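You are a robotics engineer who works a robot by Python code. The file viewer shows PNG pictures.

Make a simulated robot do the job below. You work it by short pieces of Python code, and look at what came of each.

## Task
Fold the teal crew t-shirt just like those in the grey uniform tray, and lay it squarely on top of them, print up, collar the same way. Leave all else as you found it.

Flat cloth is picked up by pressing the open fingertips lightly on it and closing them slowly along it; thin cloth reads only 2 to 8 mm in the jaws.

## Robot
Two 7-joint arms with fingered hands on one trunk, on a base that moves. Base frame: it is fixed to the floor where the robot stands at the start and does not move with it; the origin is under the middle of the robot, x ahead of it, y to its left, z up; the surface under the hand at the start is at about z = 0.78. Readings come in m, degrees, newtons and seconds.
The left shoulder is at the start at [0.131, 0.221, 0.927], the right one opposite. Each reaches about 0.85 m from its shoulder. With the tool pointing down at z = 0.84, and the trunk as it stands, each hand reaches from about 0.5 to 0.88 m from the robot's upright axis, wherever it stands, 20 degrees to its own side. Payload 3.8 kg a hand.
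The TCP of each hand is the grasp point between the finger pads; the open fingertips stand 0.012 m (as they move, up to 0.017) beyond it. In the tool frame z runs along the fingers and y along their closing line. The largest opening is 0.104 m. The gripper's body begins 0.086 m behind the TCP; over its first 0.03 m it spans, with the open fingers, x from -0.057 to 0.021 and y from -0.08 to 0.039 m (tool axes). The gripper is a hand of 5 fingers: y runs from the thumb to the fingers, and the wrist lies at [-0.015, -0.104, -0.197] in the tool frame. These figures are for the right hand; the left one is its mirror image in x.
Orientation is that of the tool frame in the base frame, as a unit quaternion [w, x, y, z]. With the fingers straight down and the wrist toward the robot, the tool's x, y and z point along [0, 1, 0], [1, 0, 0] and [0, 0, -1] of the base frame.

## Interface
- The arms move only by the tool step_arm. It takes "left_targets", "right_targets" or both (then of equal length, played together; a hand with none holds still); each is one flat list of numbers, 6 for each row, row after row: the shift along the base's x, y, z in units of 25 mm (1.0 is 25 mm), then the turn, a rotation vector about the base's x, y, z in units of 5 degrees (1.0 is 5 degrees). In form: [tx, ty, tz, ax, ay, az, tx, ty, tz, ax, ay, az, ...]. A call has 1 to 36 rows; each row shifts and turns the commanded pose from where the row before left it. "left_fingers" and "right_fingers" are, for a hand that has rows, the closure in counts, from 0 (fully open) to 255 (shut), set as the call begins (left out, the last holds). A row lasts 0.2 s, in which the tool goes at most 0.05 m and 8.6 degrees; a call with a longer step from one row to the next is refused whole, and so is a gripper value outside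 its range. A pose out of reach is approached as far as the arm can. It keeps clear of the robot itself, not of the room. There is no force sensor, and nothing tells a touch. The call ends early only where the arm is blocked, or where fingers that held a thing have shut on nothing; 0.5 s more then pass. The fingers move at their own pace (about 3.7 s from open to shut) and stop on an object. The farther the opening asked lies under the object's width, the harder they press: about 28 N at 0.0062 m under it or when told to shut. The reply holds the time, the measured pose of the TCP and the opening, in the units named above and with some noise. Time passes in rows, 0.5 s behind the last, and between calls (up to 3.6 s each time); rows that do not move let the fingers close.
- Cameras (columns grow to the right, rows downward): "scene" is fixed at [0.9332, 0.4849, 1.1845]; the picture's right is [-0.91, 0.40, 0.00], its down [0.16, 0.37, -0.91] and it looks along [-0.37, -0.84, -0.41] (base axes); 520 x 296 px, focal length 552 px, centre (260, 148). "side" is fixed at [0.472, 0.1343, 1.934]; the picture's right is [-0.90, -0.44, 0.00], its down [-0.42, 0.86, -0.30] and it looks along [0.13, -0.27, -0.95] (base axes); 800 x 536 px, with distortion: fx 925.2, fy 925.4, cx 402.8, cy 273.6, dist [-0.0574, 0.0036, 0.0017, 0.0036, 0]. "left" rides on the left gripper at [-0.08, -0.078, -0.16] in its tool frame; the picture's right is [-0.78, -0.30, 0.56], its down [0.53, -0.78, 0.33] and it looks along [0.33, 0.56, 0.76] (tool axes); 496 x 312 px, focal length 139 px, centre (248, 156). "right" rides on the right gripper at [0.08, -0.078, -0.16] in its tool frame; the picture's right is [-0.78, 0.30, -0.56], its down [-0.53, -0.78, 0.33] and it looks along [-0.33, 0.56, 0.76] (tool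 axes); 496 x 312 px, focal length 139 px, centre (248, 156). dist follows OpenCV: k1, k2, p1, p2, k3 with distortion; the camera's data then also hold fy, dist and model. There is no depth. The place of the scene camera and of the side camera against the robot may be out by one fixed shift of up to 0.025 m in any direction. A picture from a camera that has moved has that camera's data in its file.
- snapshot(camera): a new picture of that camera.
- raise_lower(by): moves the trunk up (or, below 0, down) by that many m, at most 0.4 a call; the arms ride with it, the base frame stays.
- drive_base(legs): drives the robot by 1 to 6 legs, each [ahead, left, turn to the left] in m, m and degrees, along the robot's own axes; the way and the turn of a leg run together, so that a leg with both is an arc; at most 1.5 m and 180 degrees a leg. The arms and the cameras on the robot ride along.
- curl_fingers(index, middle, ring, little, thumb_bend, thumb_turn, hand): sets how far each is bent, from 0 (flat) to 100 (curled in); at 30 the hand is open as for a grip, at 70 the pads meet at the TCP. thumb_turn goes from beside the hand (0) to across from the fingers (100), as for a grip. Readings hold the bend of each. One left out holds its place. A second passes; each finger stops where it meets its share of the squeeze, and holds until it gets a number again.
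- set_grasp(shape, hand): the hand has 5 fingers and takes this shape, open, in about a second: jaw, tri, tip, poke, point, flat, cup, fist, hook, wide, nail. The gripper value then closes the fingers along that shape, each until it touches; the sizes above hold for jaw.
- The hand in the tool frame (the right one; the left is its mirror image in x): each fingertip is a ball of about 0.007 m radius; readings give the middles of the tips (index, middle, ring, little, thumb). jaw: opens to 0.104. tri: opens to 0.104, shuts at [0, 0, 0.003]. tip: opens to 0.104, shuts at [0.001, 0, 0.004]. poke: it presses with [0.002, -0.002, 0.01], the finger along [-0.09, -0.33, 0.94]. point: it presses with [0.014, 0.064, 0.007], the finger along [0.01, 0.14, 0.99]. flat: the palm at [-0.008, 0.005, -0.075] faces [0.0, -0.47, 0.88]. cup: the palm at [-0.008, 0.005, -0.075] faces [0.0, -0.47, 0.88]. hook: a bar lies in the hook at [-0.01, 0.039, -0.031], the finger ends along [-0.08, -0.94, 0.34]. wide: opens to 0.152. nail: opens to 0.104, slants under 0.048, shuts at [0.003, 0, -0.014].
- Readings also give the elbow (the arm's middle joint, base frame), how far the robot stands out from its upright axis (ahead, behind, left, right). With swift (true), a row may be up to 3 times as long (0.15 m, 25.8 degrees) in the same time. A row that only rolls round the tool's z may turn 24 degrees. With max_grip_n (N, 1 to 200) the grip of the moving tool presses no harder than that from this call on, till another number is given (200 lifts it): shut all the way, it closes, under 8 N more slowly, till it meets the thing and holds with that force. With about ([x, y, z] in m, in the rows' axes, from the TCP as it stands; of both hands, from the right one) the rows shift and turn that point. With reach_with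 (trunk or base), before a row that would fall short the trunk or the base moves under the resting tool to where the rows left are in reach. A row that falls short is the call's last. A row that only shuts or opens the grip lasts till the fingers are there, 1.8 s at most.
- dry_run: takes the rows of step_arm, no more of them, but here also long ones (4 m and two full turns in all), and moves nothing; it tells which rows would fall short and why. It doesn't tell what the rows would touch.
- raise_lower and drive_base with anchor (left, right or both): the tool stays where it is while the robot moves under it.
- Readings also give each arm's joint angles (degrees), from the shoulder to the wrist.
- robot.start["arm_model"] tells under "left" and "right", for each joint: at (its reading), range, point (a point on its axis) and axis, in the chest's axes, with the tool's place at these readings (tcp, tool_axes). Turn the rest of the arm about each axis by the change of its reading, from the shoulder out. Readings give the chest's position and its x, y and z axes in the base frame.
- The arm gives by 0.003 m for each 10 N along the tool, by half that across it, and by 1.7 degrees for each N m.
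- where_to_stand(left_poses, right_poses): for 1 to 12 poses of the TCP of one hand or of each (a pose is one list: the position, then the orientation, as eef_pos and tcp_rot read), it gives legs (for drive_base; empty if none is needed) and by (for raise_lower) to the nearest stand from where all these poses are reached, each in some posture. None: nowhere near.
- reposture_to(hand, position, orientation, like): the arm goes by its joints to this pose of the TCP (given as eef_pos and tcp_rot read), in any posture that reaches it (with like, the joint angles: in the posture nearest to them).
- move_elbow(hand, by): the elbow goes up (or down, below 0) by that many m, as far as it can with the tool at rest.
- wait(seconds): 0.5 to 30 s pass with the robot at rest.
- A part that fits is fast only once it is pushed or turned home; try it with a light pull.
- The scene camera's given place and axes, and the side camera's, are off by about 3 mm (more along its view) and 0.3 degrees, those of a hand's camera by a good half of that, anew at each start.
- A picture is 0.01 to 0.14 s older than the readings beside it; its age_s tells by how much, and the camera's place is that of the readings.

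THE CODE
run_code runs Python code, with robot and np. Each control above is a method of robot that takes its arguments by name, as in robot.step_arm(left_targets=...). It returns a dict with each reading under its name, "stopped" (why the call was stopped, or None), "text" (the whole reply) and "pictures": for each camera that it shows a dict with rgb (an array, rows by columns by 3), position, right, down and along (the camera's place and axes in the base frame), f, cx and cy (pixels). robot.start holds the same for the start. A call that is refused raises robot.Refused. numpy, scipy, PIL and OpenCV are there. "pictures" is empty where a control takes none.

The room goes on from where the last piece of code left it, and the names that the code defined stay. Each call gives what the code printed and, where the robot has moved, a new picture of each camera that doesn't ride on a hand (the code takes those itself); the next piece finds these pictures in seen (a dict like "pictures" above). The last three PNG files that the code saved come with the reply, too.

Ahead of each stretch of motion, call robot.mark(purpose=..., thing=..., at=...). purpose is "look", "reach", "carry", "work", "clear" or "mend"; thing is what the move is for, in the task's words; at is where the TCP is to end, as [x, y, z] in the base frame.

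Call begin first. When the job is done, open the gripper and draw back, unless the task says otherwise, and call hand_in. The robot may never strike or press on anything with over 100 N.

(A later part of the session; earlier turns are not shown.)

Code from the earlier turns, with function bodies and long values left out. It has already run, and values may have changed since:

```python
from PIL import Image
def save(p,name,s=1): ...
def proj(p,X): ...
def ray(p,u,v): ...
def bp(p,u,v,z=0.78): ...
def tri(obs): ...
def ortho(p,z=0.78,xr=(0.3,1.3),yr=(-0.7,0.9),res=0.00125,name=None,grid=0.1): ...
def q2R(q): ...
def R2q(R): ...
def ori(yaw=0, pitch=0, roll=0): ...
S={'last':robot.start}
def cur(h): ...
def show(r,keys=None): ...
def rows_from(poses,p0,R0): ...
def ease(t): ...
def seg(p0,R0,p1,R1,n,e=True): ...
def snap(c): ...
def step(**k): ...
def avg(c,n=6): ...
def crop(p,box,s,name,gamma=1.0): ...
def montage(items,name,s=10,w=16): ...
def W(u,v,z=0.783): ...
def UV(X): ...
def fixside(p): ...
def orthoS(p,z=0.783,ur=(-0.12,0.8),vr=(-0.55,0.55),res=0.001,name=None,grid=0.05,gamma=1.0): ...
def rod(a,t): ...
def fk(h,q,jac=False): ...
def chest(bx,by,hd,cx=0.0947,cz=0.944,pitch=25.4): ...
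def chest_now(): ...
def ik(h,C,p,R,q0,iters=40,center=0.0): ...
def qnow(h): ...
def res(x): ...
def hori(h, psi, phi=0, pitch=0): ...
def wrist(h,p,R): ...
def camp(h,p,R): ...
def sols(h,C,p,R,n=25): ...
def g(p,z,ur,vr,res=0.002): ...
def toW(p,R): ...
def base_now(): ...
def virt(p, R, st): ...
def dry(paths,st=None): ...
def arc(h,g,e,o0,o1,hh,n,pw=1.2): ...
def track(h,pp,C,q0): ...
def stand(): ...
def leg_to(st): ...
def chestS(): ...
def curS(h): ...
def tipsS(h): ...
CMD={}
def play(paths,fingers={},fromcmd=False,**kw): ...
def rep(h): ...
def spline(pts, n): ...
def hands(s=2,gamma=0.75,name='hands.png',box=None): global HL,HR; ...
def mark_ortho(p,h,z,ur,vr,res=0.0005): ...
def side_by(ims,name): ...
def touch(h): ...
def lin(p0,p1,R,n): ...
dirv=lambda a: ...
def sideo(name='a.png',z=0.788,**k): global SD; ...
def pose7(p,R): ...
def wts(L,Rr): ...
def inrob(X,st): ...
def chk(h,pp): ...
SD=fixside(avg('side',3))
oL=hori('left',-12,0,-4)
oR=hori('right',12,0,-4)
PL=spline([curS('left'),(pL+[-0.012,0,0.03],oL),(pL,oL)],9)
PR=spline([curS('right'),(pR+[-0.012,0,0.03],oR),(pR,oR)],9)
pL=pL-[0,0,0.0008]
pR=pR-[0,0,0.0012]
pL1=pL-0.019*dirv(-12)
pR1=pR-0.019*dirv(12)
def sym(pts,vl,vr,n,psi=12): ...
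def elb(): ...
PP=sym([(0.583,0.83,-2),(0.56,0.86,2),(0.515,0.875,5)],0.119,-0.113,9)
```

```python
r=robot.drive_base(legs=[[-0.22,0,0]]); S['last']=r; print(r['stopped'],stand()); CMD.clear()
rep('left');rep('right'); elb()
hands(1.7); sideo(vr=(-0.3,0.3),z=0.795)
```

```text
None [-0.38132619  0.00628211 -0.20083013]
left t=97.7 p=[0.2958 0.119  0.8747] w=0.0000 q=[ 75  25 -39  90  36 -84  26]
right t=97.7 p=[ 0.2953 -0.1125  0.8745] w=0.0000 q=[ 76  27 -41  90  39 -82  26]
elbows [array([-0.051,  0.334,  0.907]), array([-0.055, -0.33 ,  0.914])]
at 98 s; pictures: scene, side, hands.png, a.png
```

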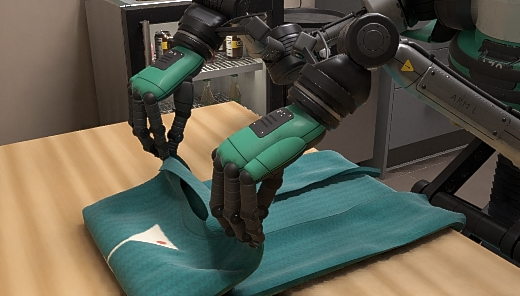

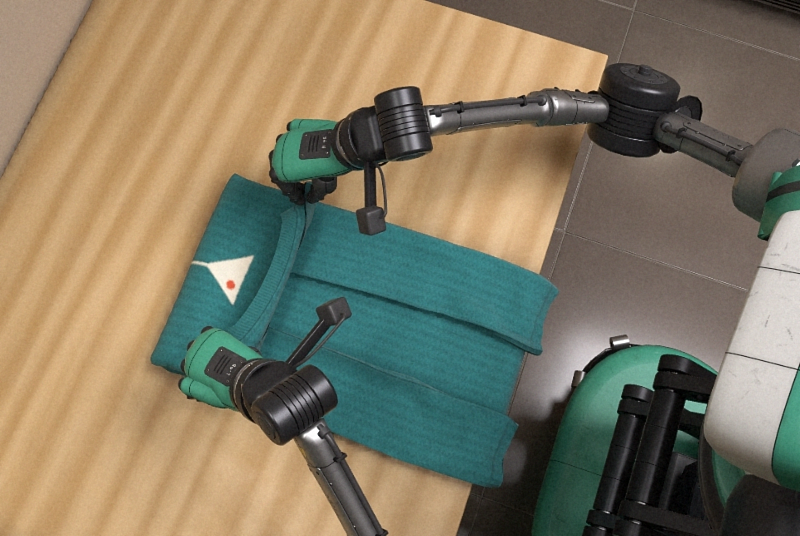

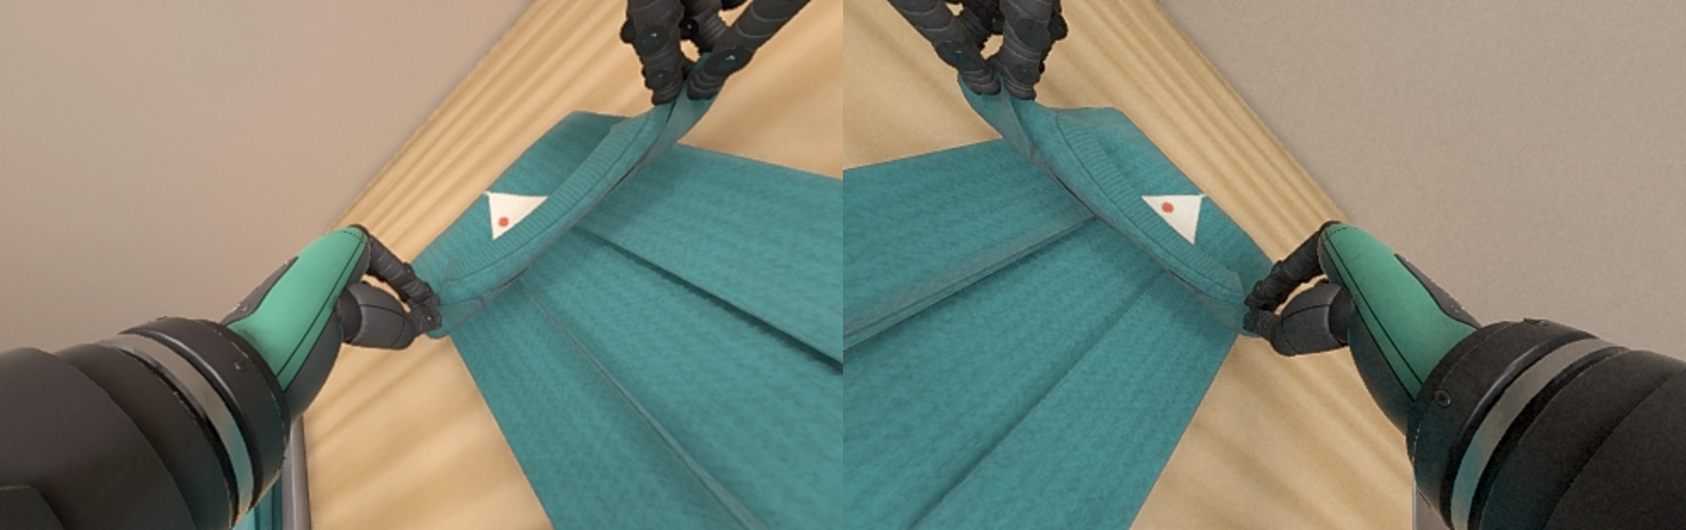

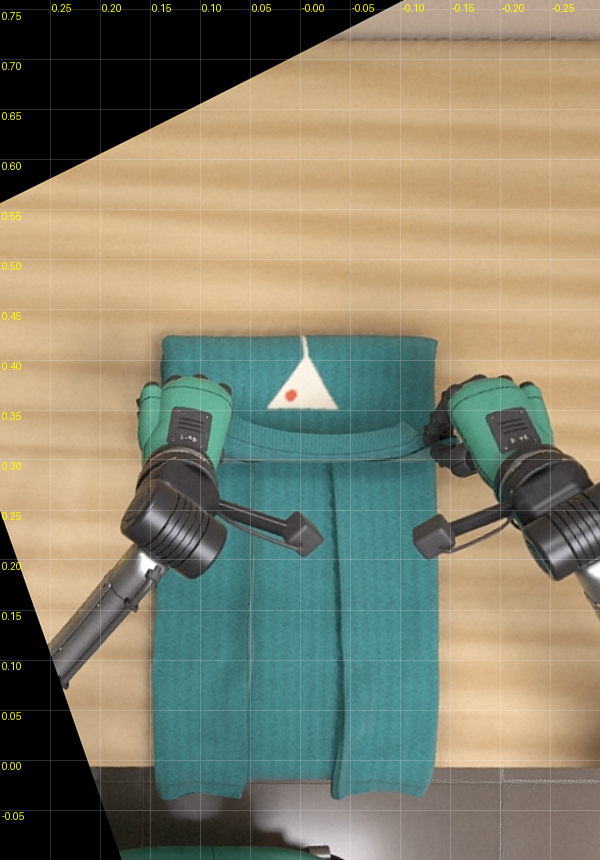

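```python
r=robot.drive_base(legs=[[-0.235,0,0]]); S['last']=r; print(r['stopped'],stand()); CMD.clear()
rep('left');rep('right'); elb()
hands(1.7); sideo(vr=(-0.3,0.3),ur=(-0.15,0.5),z=0.795)
```

```text
None [-0.61579009  0.00724771 -0.55263799]
left t=100.5 p=[0.0652 0.1159 0.8746] w=0.0000 q=[ 75  25 -39  90  36 -84  26]
right t=100.5 p=[ 0.0631 -0.1153  0.8745] w=0.0000 q=[ 76  27 -41  90  39 -82  26]
elbows [array([-0.281,  0.333,  0.907]), array([-0.288, -0.331,  0.914])]
at 100 s; pictures: scene, side, hands.png, a.png
```

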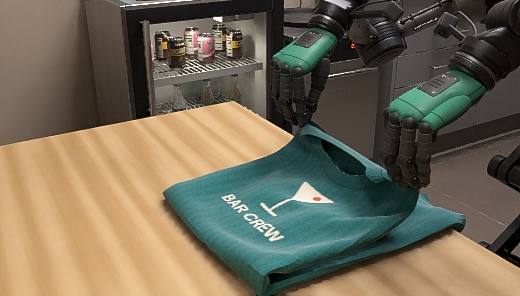

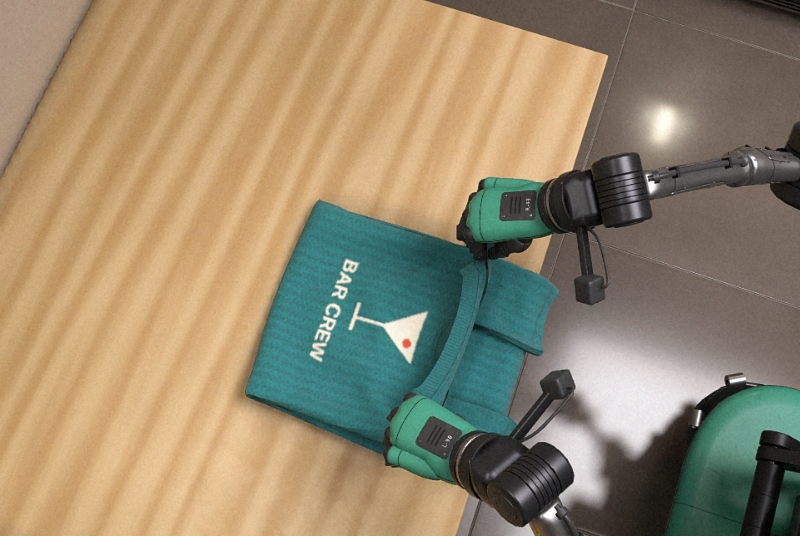

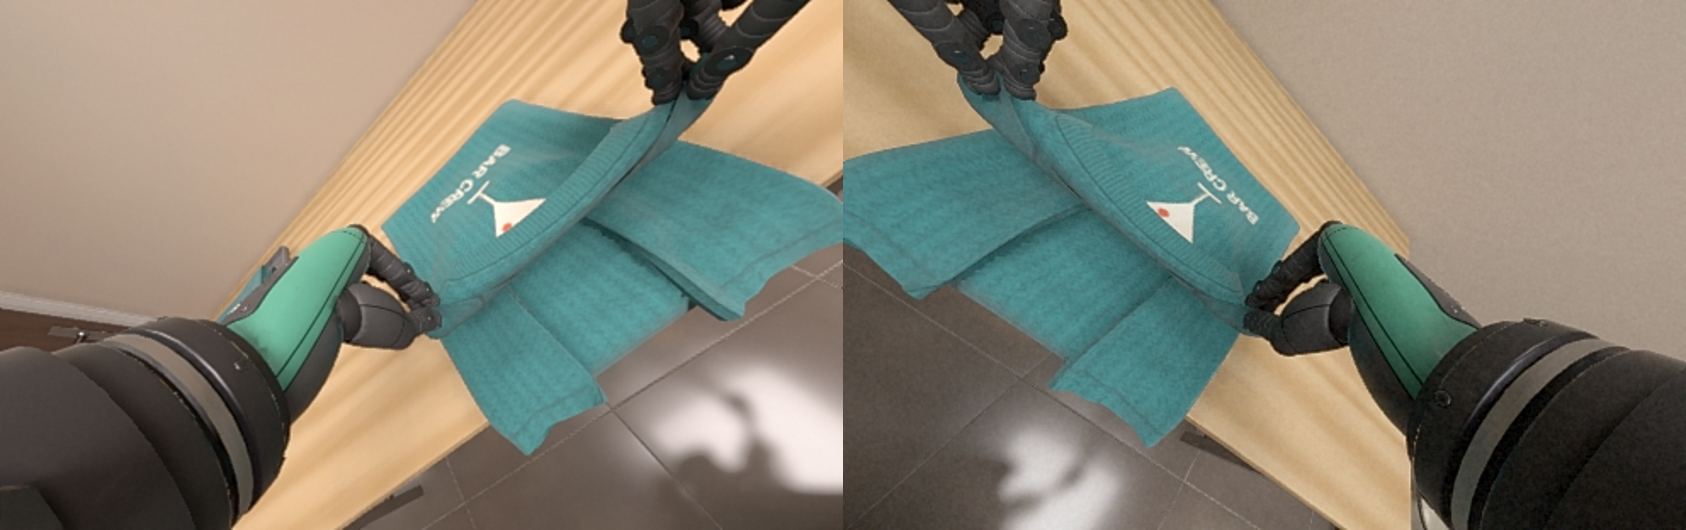

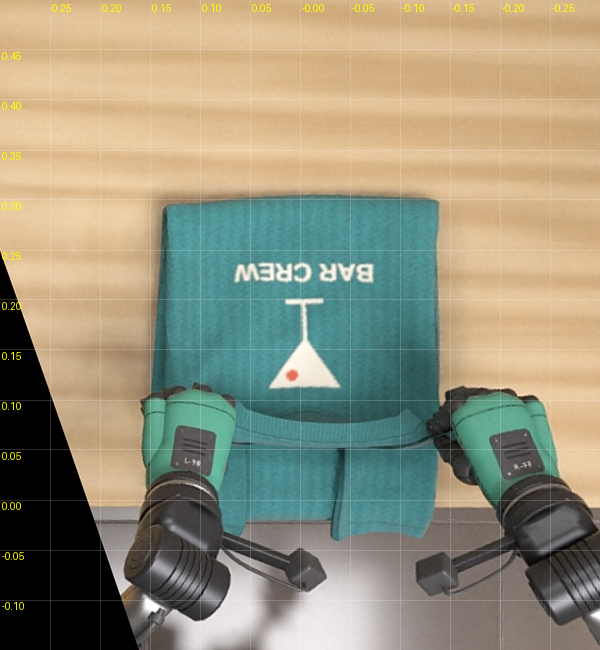

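```python
CMD['left']=curS('left');CMD['right']=curS('right')
PP=sym([(0.025,0.85,6),(0.002,0.819,8)],0.121,-0.111,8)
dry(PP)
r=play(PP); elb()
hands(1.7); sideo(vr=(-0.3,0.3),ur=(-0.15,0.4),z=0.795,res=0.0007)
crop(avg('scene',3),(150,90,520,296),4,'b.png',0.7)
```

```text
every row is in reach
left t=102.6 p=[0.0018 0.1212 0.8196] w=0.0000 q=[ 59  34 -38 109  31 -80  33] err=[-0.2  0.2  0.6] rot=0.3
right t=102.6 p=[ 0.0009 -0.1102  0.8199] w=0.0000 q=[ 62  35 -41 108  33 -79  34] err=[-1.1  0.8  0.9] rot=0.2
elbows [array([-0.336,  0.374,  0.862]), array([-0.338, -0.366,  0.872])]
at 106 s; pictures: scene, side, hands.png, a.png, b.png
```

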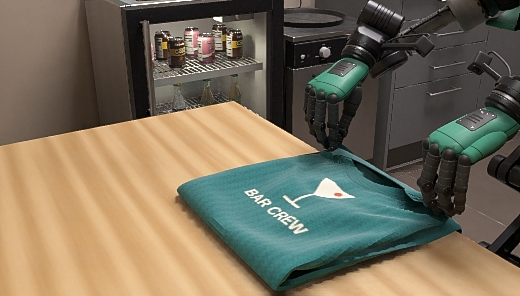

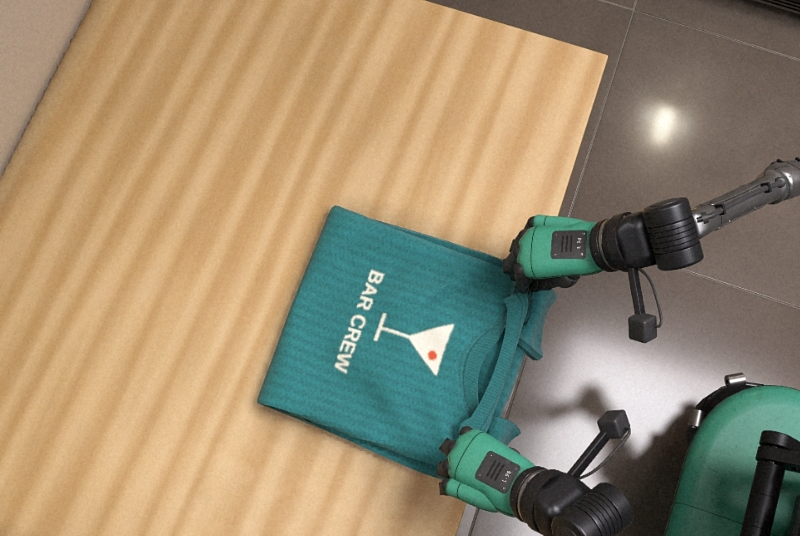

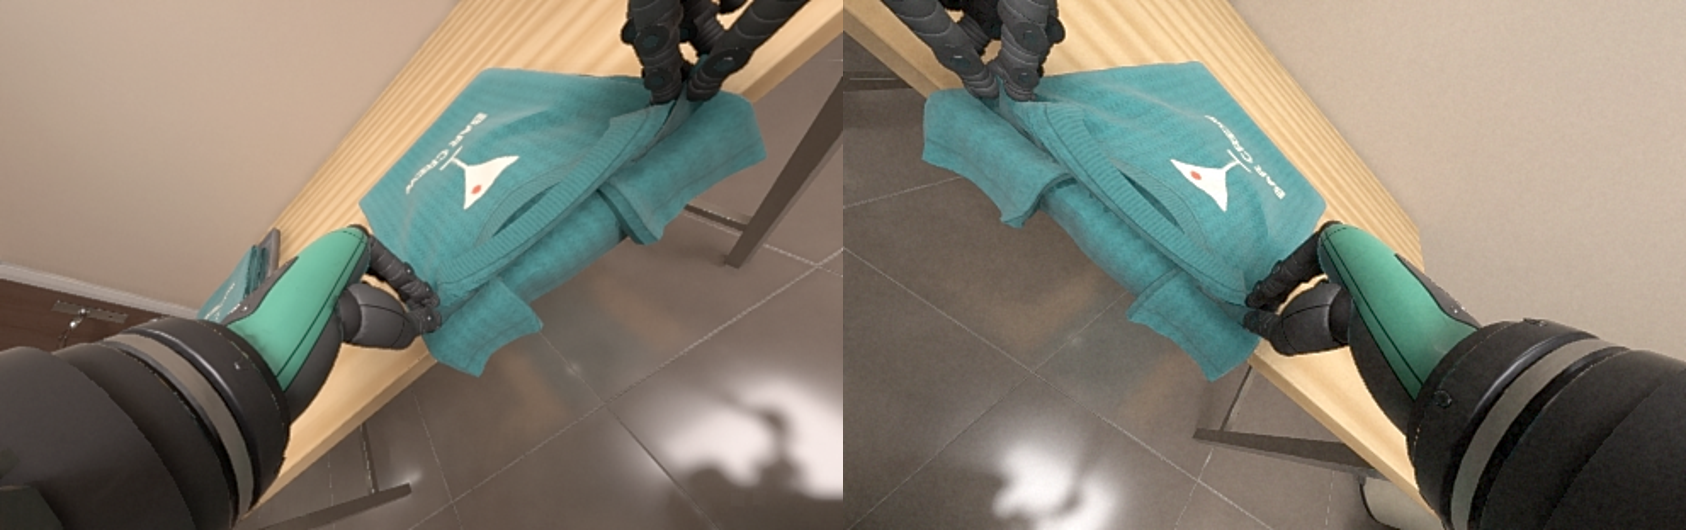

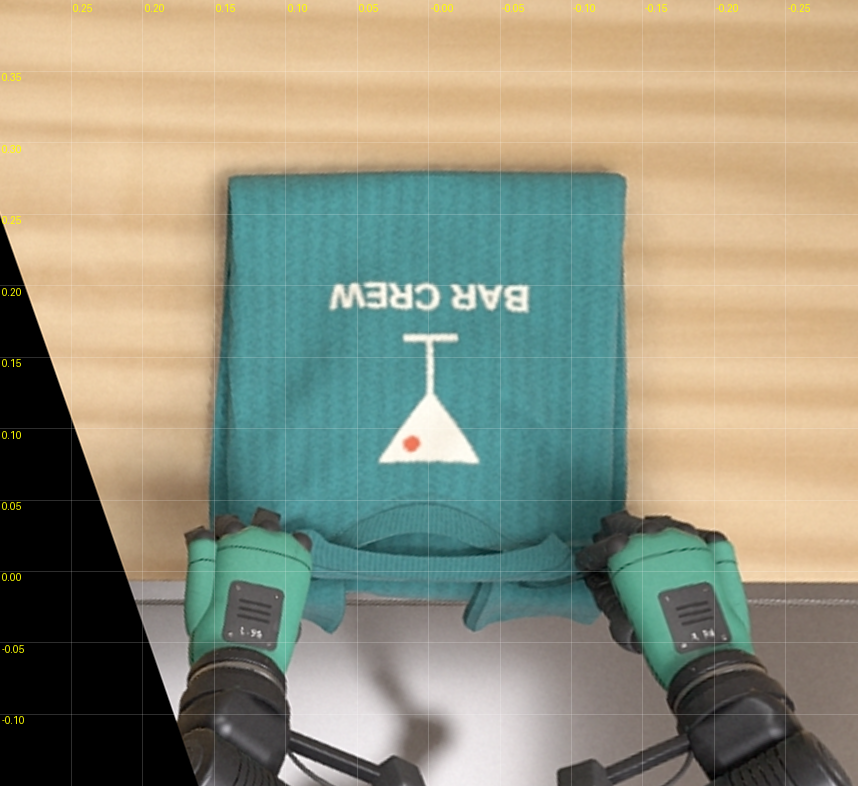

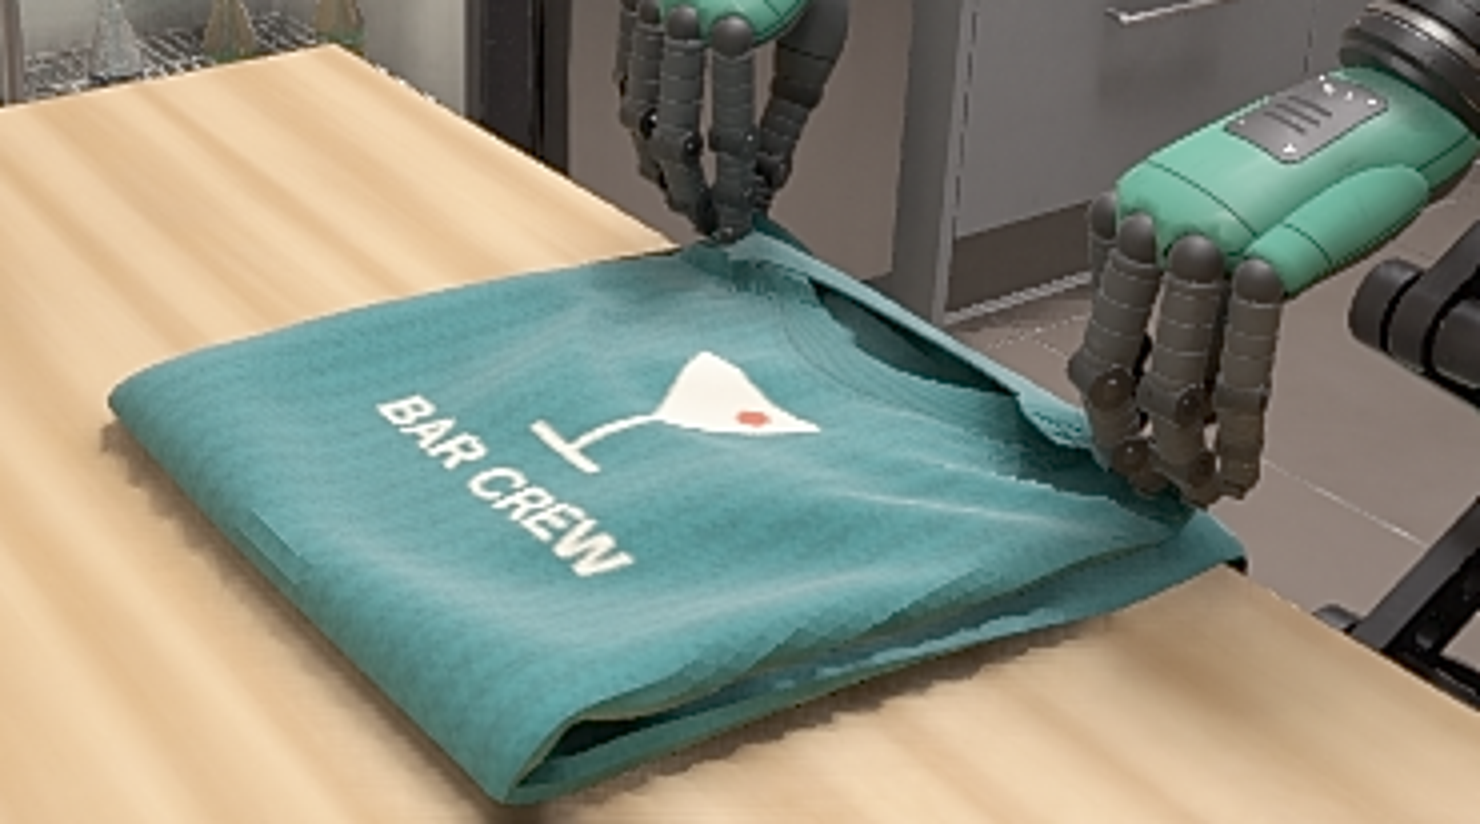

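```python
robot.mark(purpose='work',thing='teal t-shirt, stroke the collar flat',at=[float(x) for x in W(-0.075,0.108,0.805)])
oL=hori('left',-14,0,0); oR=hori('right',14,0,0)
aL=np.array([0.006,0.113,0.818]); aR=np.array([0.006,-0.103,0.818])
PL=seg(*CMD['left'],aL,oL,6,e=False); PR=seg(*CMD['right'],aR,oR,6,e=False)
PL+=[(aL-[0,0,0.003],oL),(aL-[0,0,0.006],oL)]; PR+=[(aR-[0,0,0.003],oR),(aR-[0,0,0.006],oR)]
print('cam gap',np.linalg.norm(camp('left',*PL[-1])-camp('right',*PR[-1])))
dry({'left':PL,'right':PR})
r=play({'left':PL,'right':PR},{'left':150,'right':150},fromcmd=True); touch('left');touch('right')
hands(3.5,box=True); sideo(vr=(-0.3,0.3),ur=(-0.15,0.4),z=0.805,res=0.0007)
```

```text
cam gap 0.09849249950938871
every row is in reach
left t=108.0 p=[0.0059 0.1131 0.8123] w=0.0435 q=[ 64  29 -40 101  36 -86  29] err=[-0.1  0.1  0.3] rot=0.4
right t=108.0 p=[ 0.0053 -0.1033  0.8122] w=0.0428 q=[ 67  31 -43 100  38 -84  30] err=[-0.7 -0.3  0.2] rot=0.0
   bend [53.0, 53.0, 54.0, 54.0, 53.0, 100.0] tipz [0.8086 0.8085 0.8118 0.8242 0.8094]
   bend [54.0, 53.0, 54.0, 53.0, 54.0, 100.0] tipz [0.8076 0.8078 0.8128 0.8252 0.809 ]
at 110 s; pictures: scene, side, hands.png, a.png
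```

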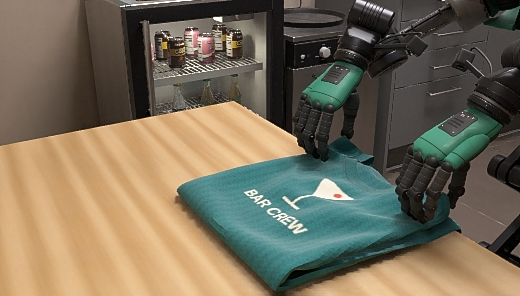

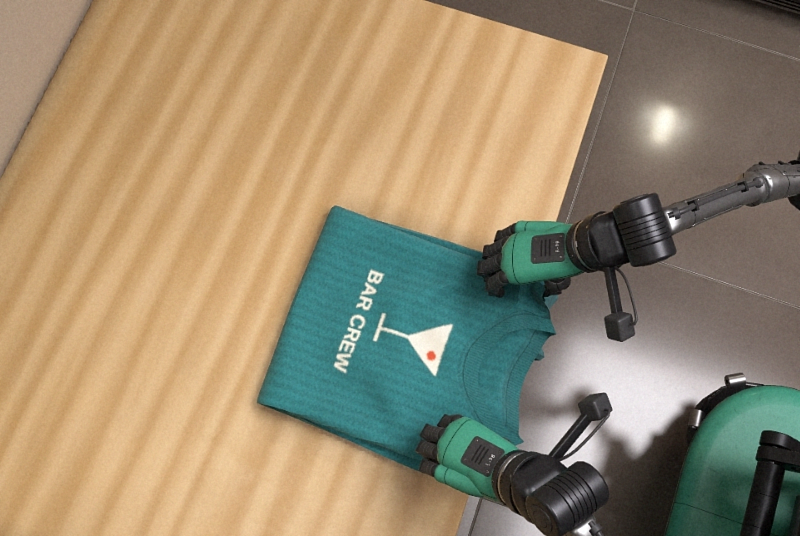

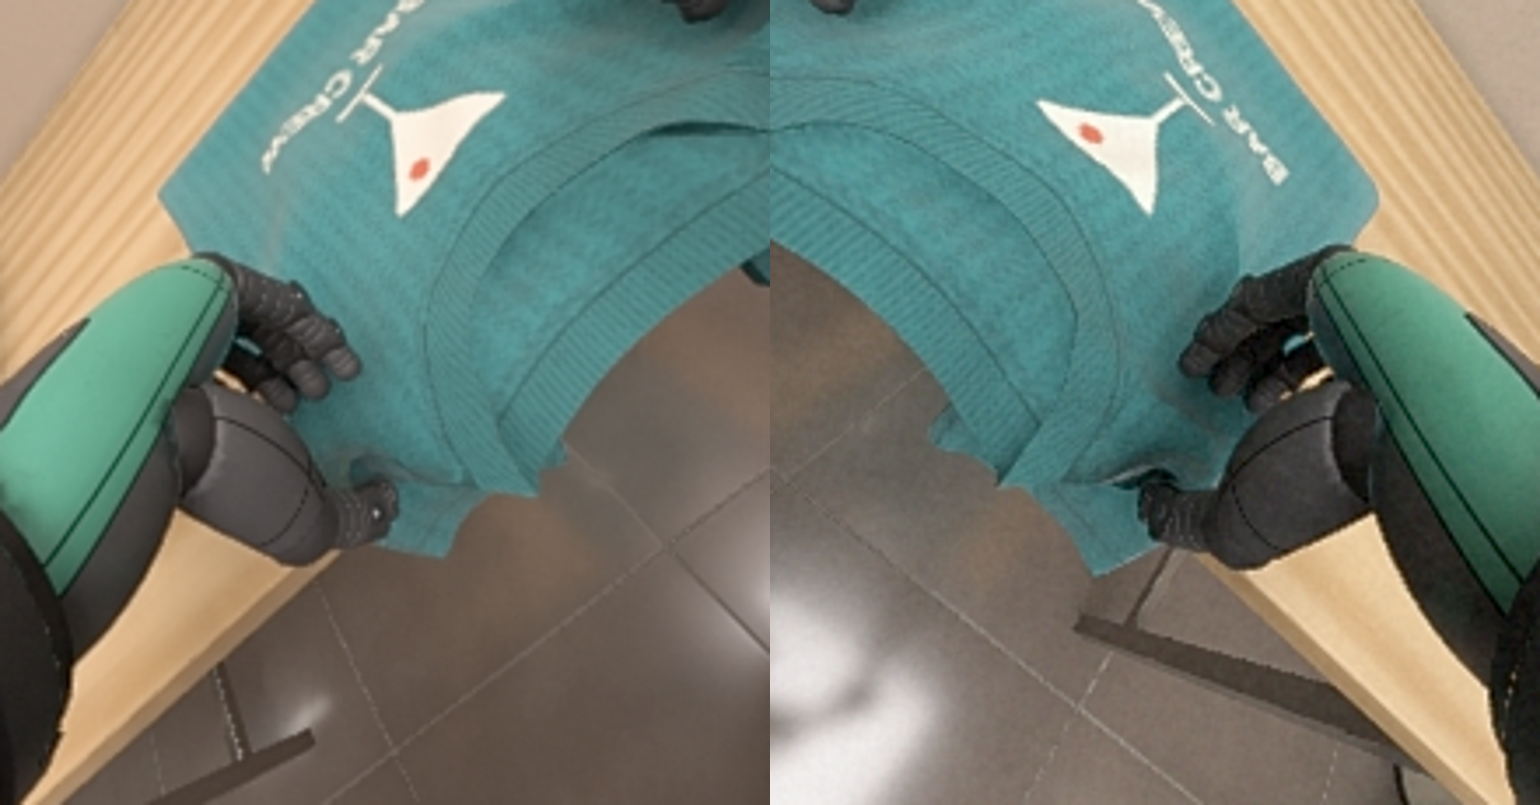

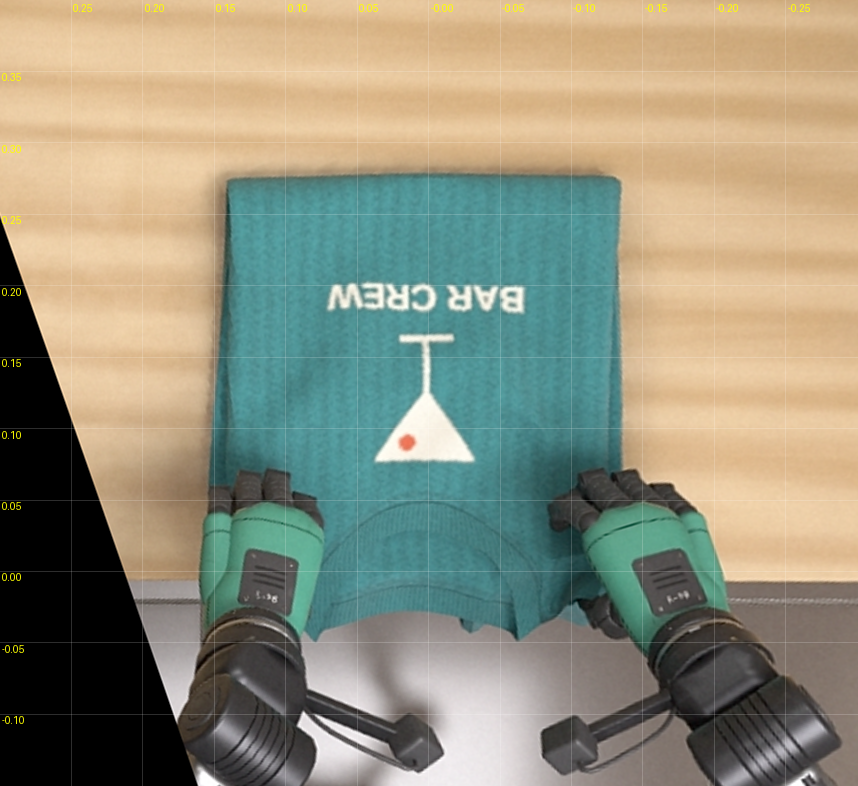

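```python
HL=avg('left',3);HR=avg('right',3)
crop(HL,(200,20,470,260),5,'a.png',0.7); crop(HR,(26,20,296,260),5,'b.png',0.7); crop(SD,(440,250,600,500),5,'c.png',0.7)
```

```text
at 115 s; pictures: a.png, b.png, c.png
```

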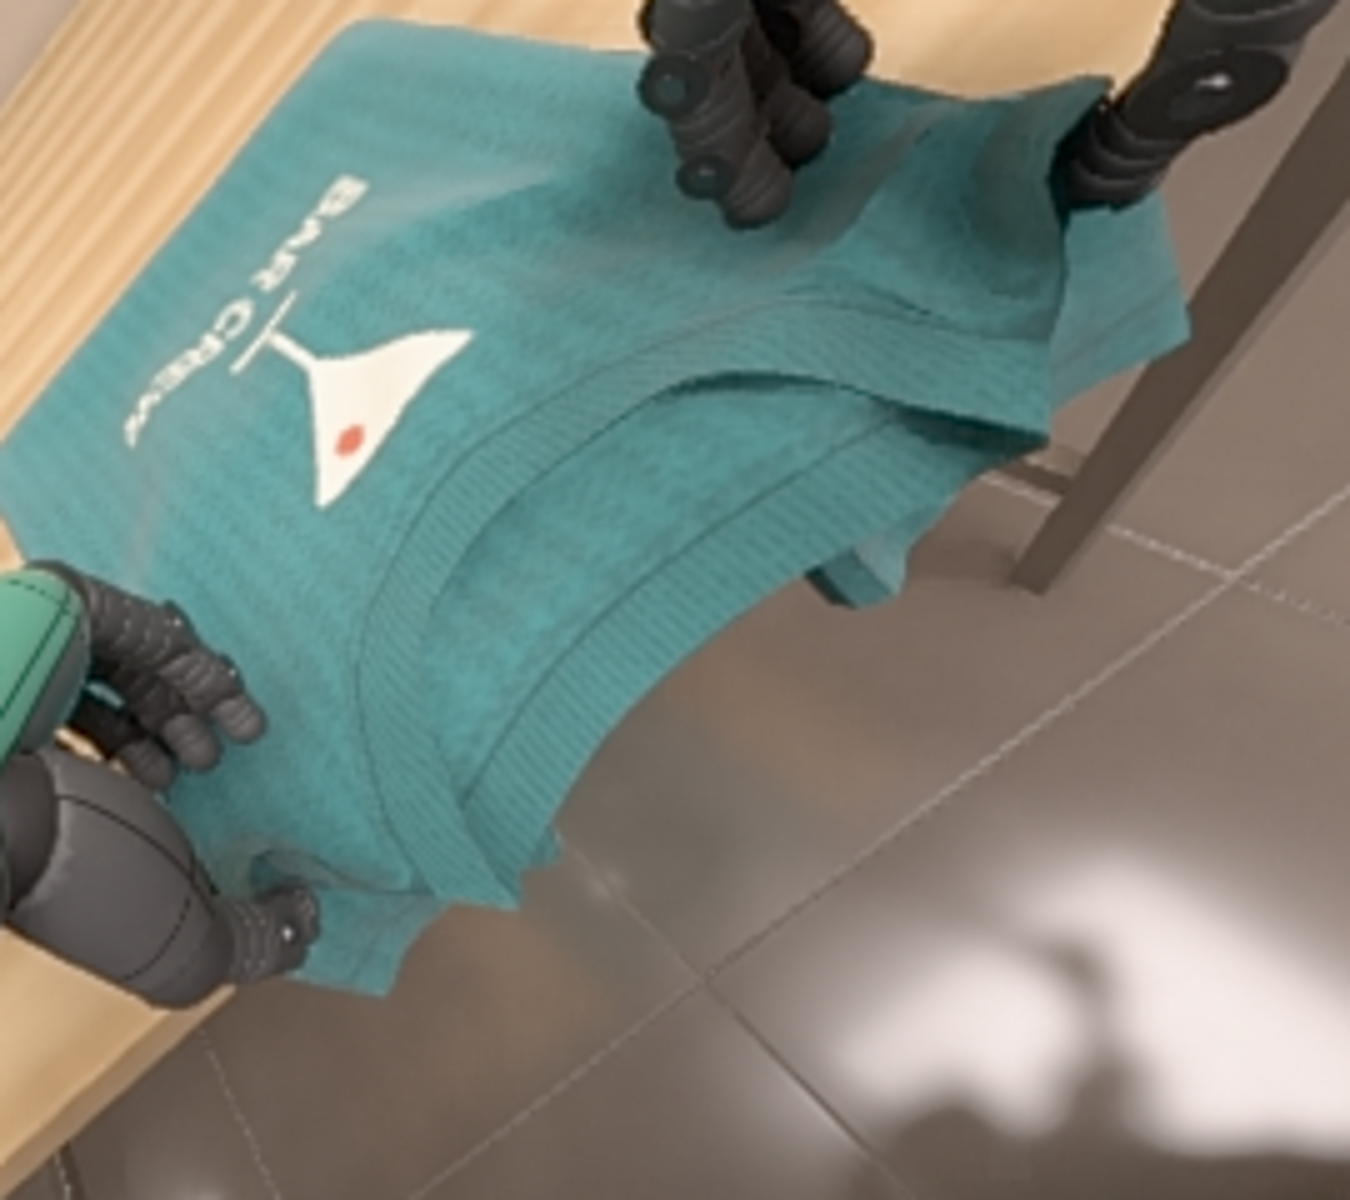

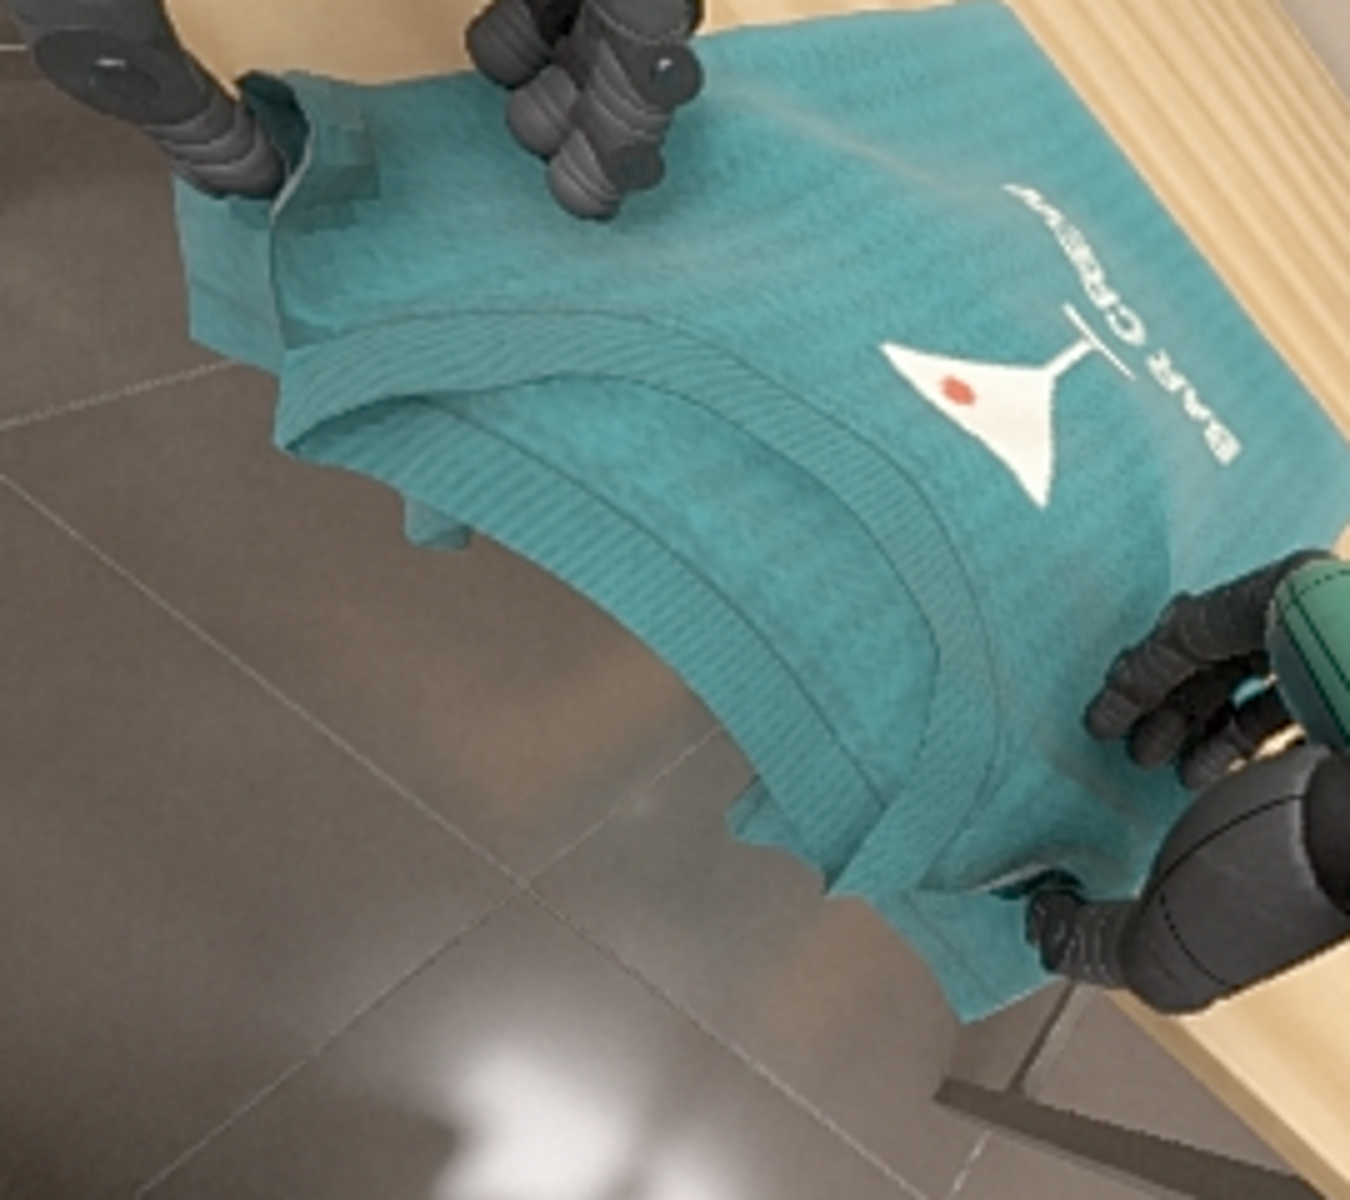

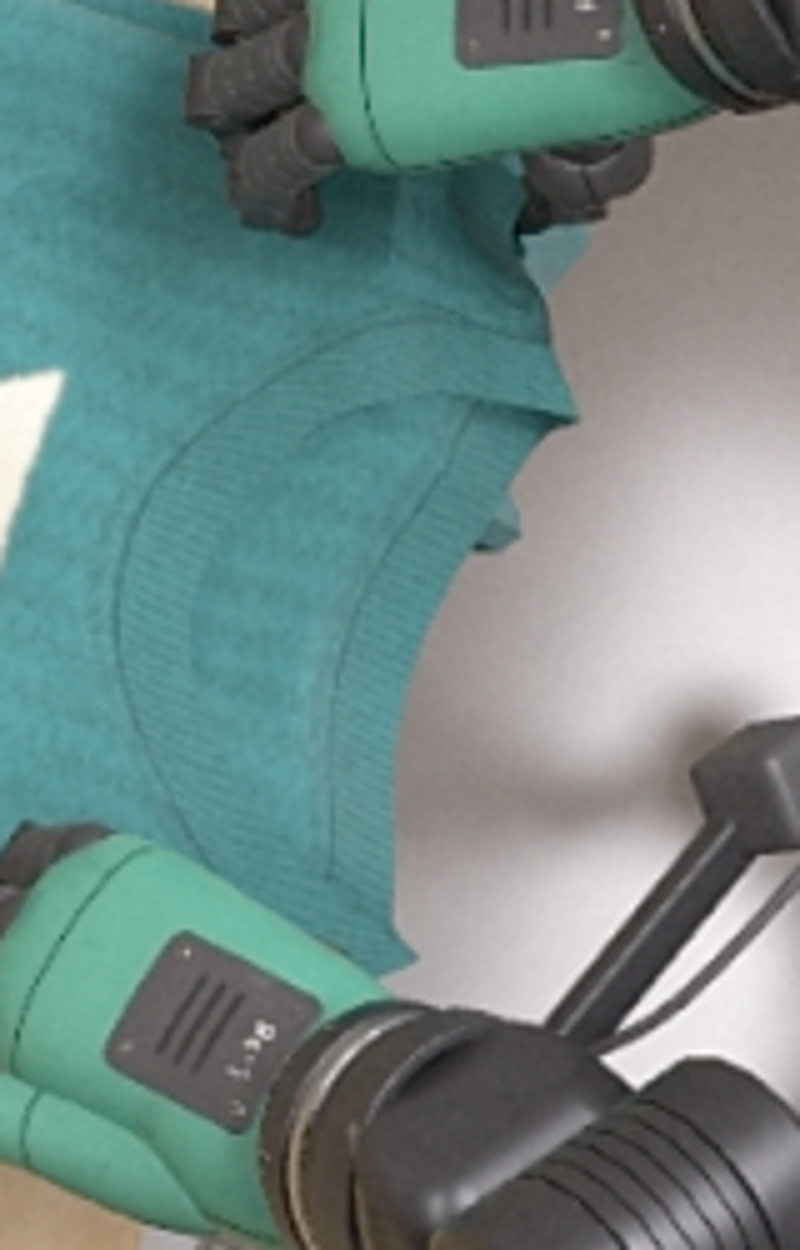

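```python
l=lambda x,y:(HL,200+x/5,20+y/5); rr=lambda x,y:(HR,26+x/5,20+y/5); s_=lambda x,y:(SD,440+x/5,250+y/5)
for k,o in {'tipL':[l(520,908),rr(282,447),s_(418,960)],'tipR':[l(1048,440),rr(826,893),s_(579,420)],
 'hemL':[l(388,996),rr(192,340)],'hemR':[l(1190,338),rr(962,1022)],
 'flapL':[l(558,860),rr(410,543)],'flapR':[l(895,597),rr(735,835),s_(520,540)],
 'neckL':[l(415,888),rr(287,350)],'neckR':[l(1052,342),rr(920,888),s_(550,345)],
 'rimL':[l(322,507),rr(884,343)],'rimR':[l(472,332),rr(1043,507),s_(64,371)]}.items():
    X,e=tri(o); print(k,UV(X).round(3),e)
for h in ('left','right'): print(tipsS(h).round(3))
```

```text
tipL [-0.051  0.077  0.786] [array([ 0.8, -0.5]), array([-0. , -0.5]), array([-0. ,  0.5])]
tipR [-0.049 -0.066  0.79 ] [array([ 1.3, -0. ]), array([ 0.1, -0.3]), array([-0.5,  0. ])]
hemL [-0.038  0.133  0.747] [array([0.2, 0.2]), array([ 0.3, -0.1])]
hemR [-0.041 -0.132  0.74 ] [array([0.6, 0.2]), array([ 0.3, -0.4])]
flapL [-0.042  0.066  0.754] [array([0.5, 0.4]), array([ 0.7, -0.4])]
flapR [-0.046 -0.041  0.756] [array([ 1.1, -0.1]), array([-0.4, -0.2]), array([-0.7, -0.2])]
neckL [-0.034  0.096  0.788] [array([1.6, 1.6]), array([ 2.5, -1.5])]
neckR [-0.036 -0.082  0.795] [array([ 0.8, -0.4]), array([-0.8, -0.1]), array([-0.4, -0.5])]
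rimL [0.082 0.038 0.798] [array([-0.4, -0.4]), array([-0.4,  0.5])]
rimR [ 0.078 -0.032  0.805] [array([ 0.8, -0.8]), array([-0.7, -0.4]), array([-0.6, -0. ])]
[[ 0.033  0.1    0.809]
 [ 0.037  0.117  0.809]
 [ 0.041  0.133  0.812]
 [ 0.046  0.146  0.824]
 [-0.024  0.121  0.809]]
[[ 0.031 -0.09   0.808]
 [ 0.036 -0.107  0.808]
 [ 0.04  -0.123  0.813]
 [ 0.046 -0.138  0.825]
 [-0.024 -0.111  0.809]]
at 115 s; pictures: none, as the robot has not moved
```

```python
robot.mark(purpose='mend',thing='teal t-shirt, draw the shoulders even with the hem',at=[float(x) for x in W(-0.042,0.117,0.81)])
def bythumb(h,T,w,psi,pitch):
    R=hori(h,psi,0,pitch); return np.array(T,float)-R.apply([0,-(w/2+0.0075),0.003]),R
PP={}
for h,v,psi in (('left',0.120,-12),('right',-0.110,12)):
    T0=tipsS(h)[4]; T1=np.array([-0.015,v,0.8045]); o=[]
    for i in range(1,8):
        t=i/7; o.append(bythumb(h,T0+(T1-T0)*t**2,0.043,psi,36*t))
    PP[h]=o
dry(PP)
r=play(PP,fromcmd=True); elb(); touch('left');touch('right')
hands(1.7)
crop(HL,(280,0,480,160),4,'a.png',0.7); crop(HR,(16,0,216,160),4,'b.png',0.7); side_by([Image.open('b.png'),Image.open('a.png')],'c.png')
import os
os.remove('a.png');os.remove('b.png')
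```

```text
every row is in reach
left t=117.6 p=[0.0052 0.1168 0.8242] w=0.0435 q=[ 41  40 -36 121   1 -53  47] err=[-1.   1.4  0.2] rot=0.2
right t=117.6 p=[ 0.0051 -0.1048  0.8245] w=0.0428 q=[ 44  41 -39 120   2 -52  49] err=[-1.1  0.7  0.5] rot=0.3
elbows [array([-0.405,  0.402,  0.827]), array([-0.405, -0.393,  0.836])]
   bend [53.0, 53.0, 54.0, 54.0, 53.0, 100.0] tipz [0.8386 0.8385 0.8409 0.8524 0.804 ]
   bend [54.0, 53.0, 54.0, 53.0, 54.0, 100.0] tipz [0.8372 0.8378 0.8422 0.8532 0.804 ]
at 118 s; pictures: scene, side, hands.png, c.png
```

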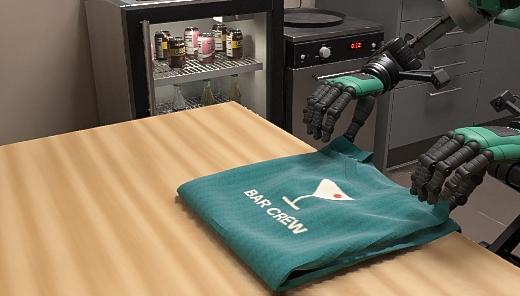

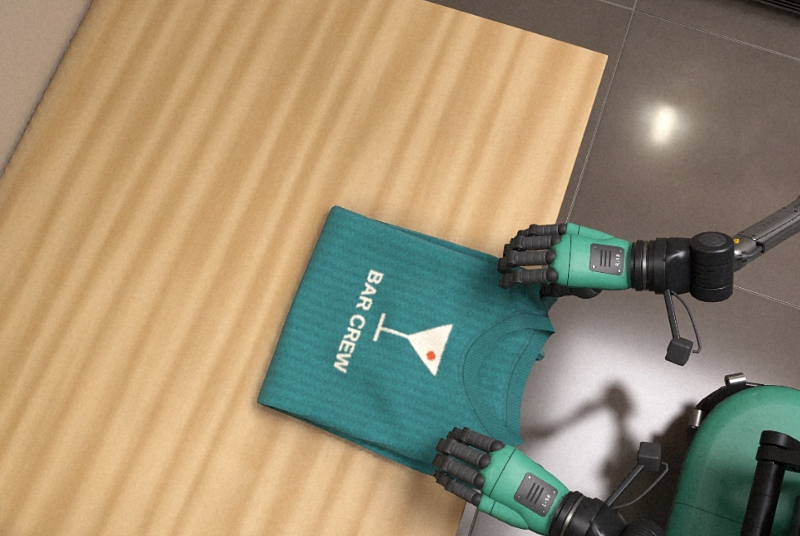

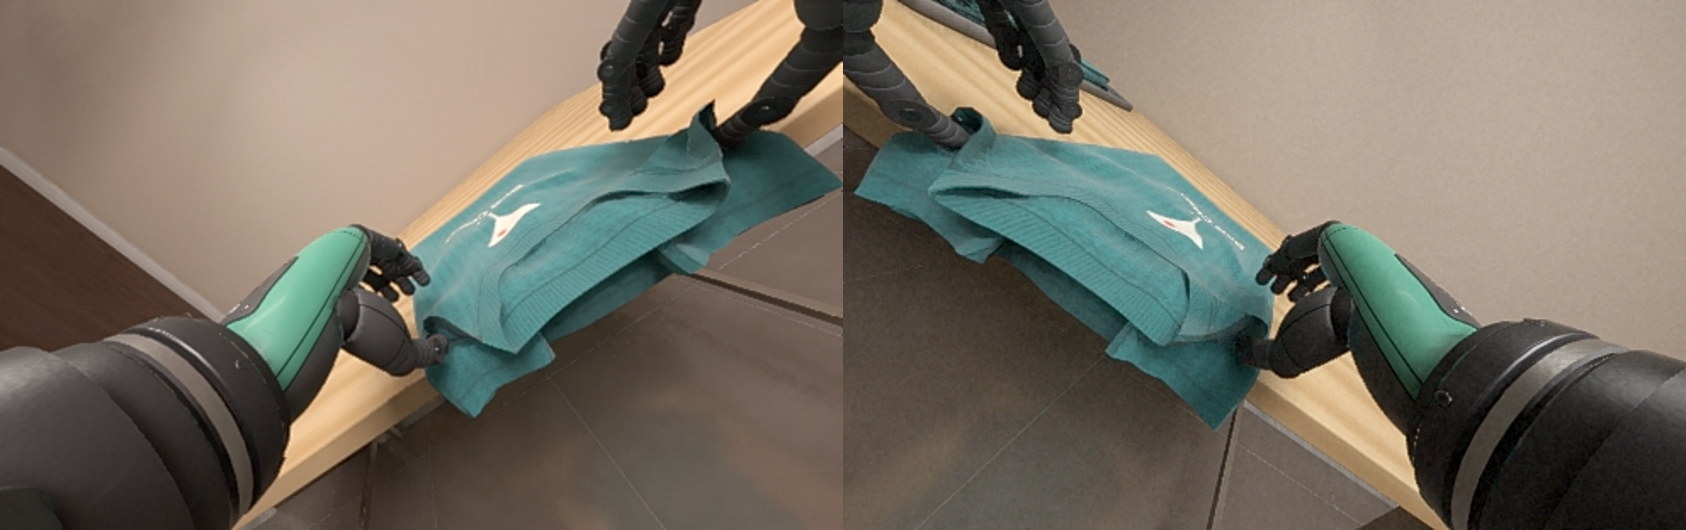

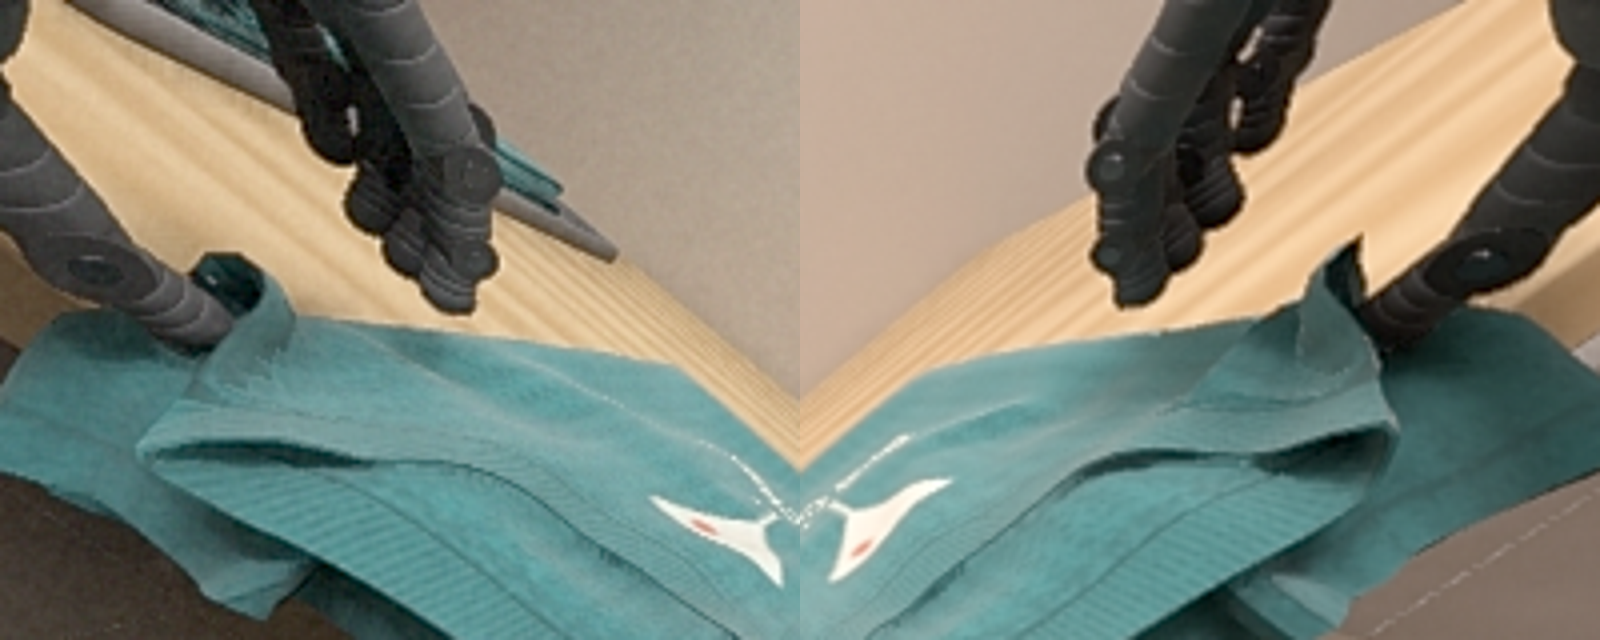

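```python
PP={};TH0={}
for h,v,psi in (('left',0.120,-12),('right',-0.110,12)):
    T1=np.array([-0.007,v,0.8035]); TH0[h]=(T1,psi)
    PP[h]=[bythumb(h,T1,max(0.004,0.043-0.0056*i),psi,36) for i in range(1,10)]
r=play(PP,{'left':255,'right':255},fromcmd=True)
def pinchview(name='c.png'):
    global HL,HR
    HL=snap('left');HR=snap('right')
    f=lambda p,b: Image.fromarray((np.clip(np.asarray(p['rgb'],float)/255,0,1)**0.7*255).astype(np.uint8)).crop(b).resize((800,640),Image.BICUBIC)
    side_by([f(HR,(16,0,216,160)),f(HL,(280,0,480,160))],name)
pinchview('b.png')
PP={h:[bythumb(h,TH0[h][0]+np.array([-0.028,0,0.001])*i/5,0.004,TH0[h][1],36) for i in range(1,6)] for h in TH0}
r=play(PP,fromcmd=True)
pinchview('c.png'); sideo(vr=(-0.3,0.3),ur=(-0.15,0.4),z=0.80,res=0.0007)
```

```text
left t=124.3 p=[-0.0023  0.1204  0.8116] w=0.0000 q=[ 38  41 -36 122   0 -52  48] err=[-1.1  1.6  0.1] rot=0.1
right t=124.3 p=[-0.0014 -0.1086  0.8126] w=0.0000 q=[ 41  42 -39 121   1 -51  50] err=[-0.2  0.2  1.1] rot=0.3
left t=126.5 p=[-0.0302  0.1197  0.8127] w=0.0000 q=[ 34  43 -35 127  -3 -54  50] err=[-1.   1.   0.2] rot=0.2
right t=126.5 p=[-0.0302 -0.1083  0.813 ] w=0.0000 q=[ 37  45 -38 126  -2 -53  52] err=[-1.   0.5  0.5] rot=0.3
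at 127 s; pictures: scene, side, b.png, c.png, a.png
```

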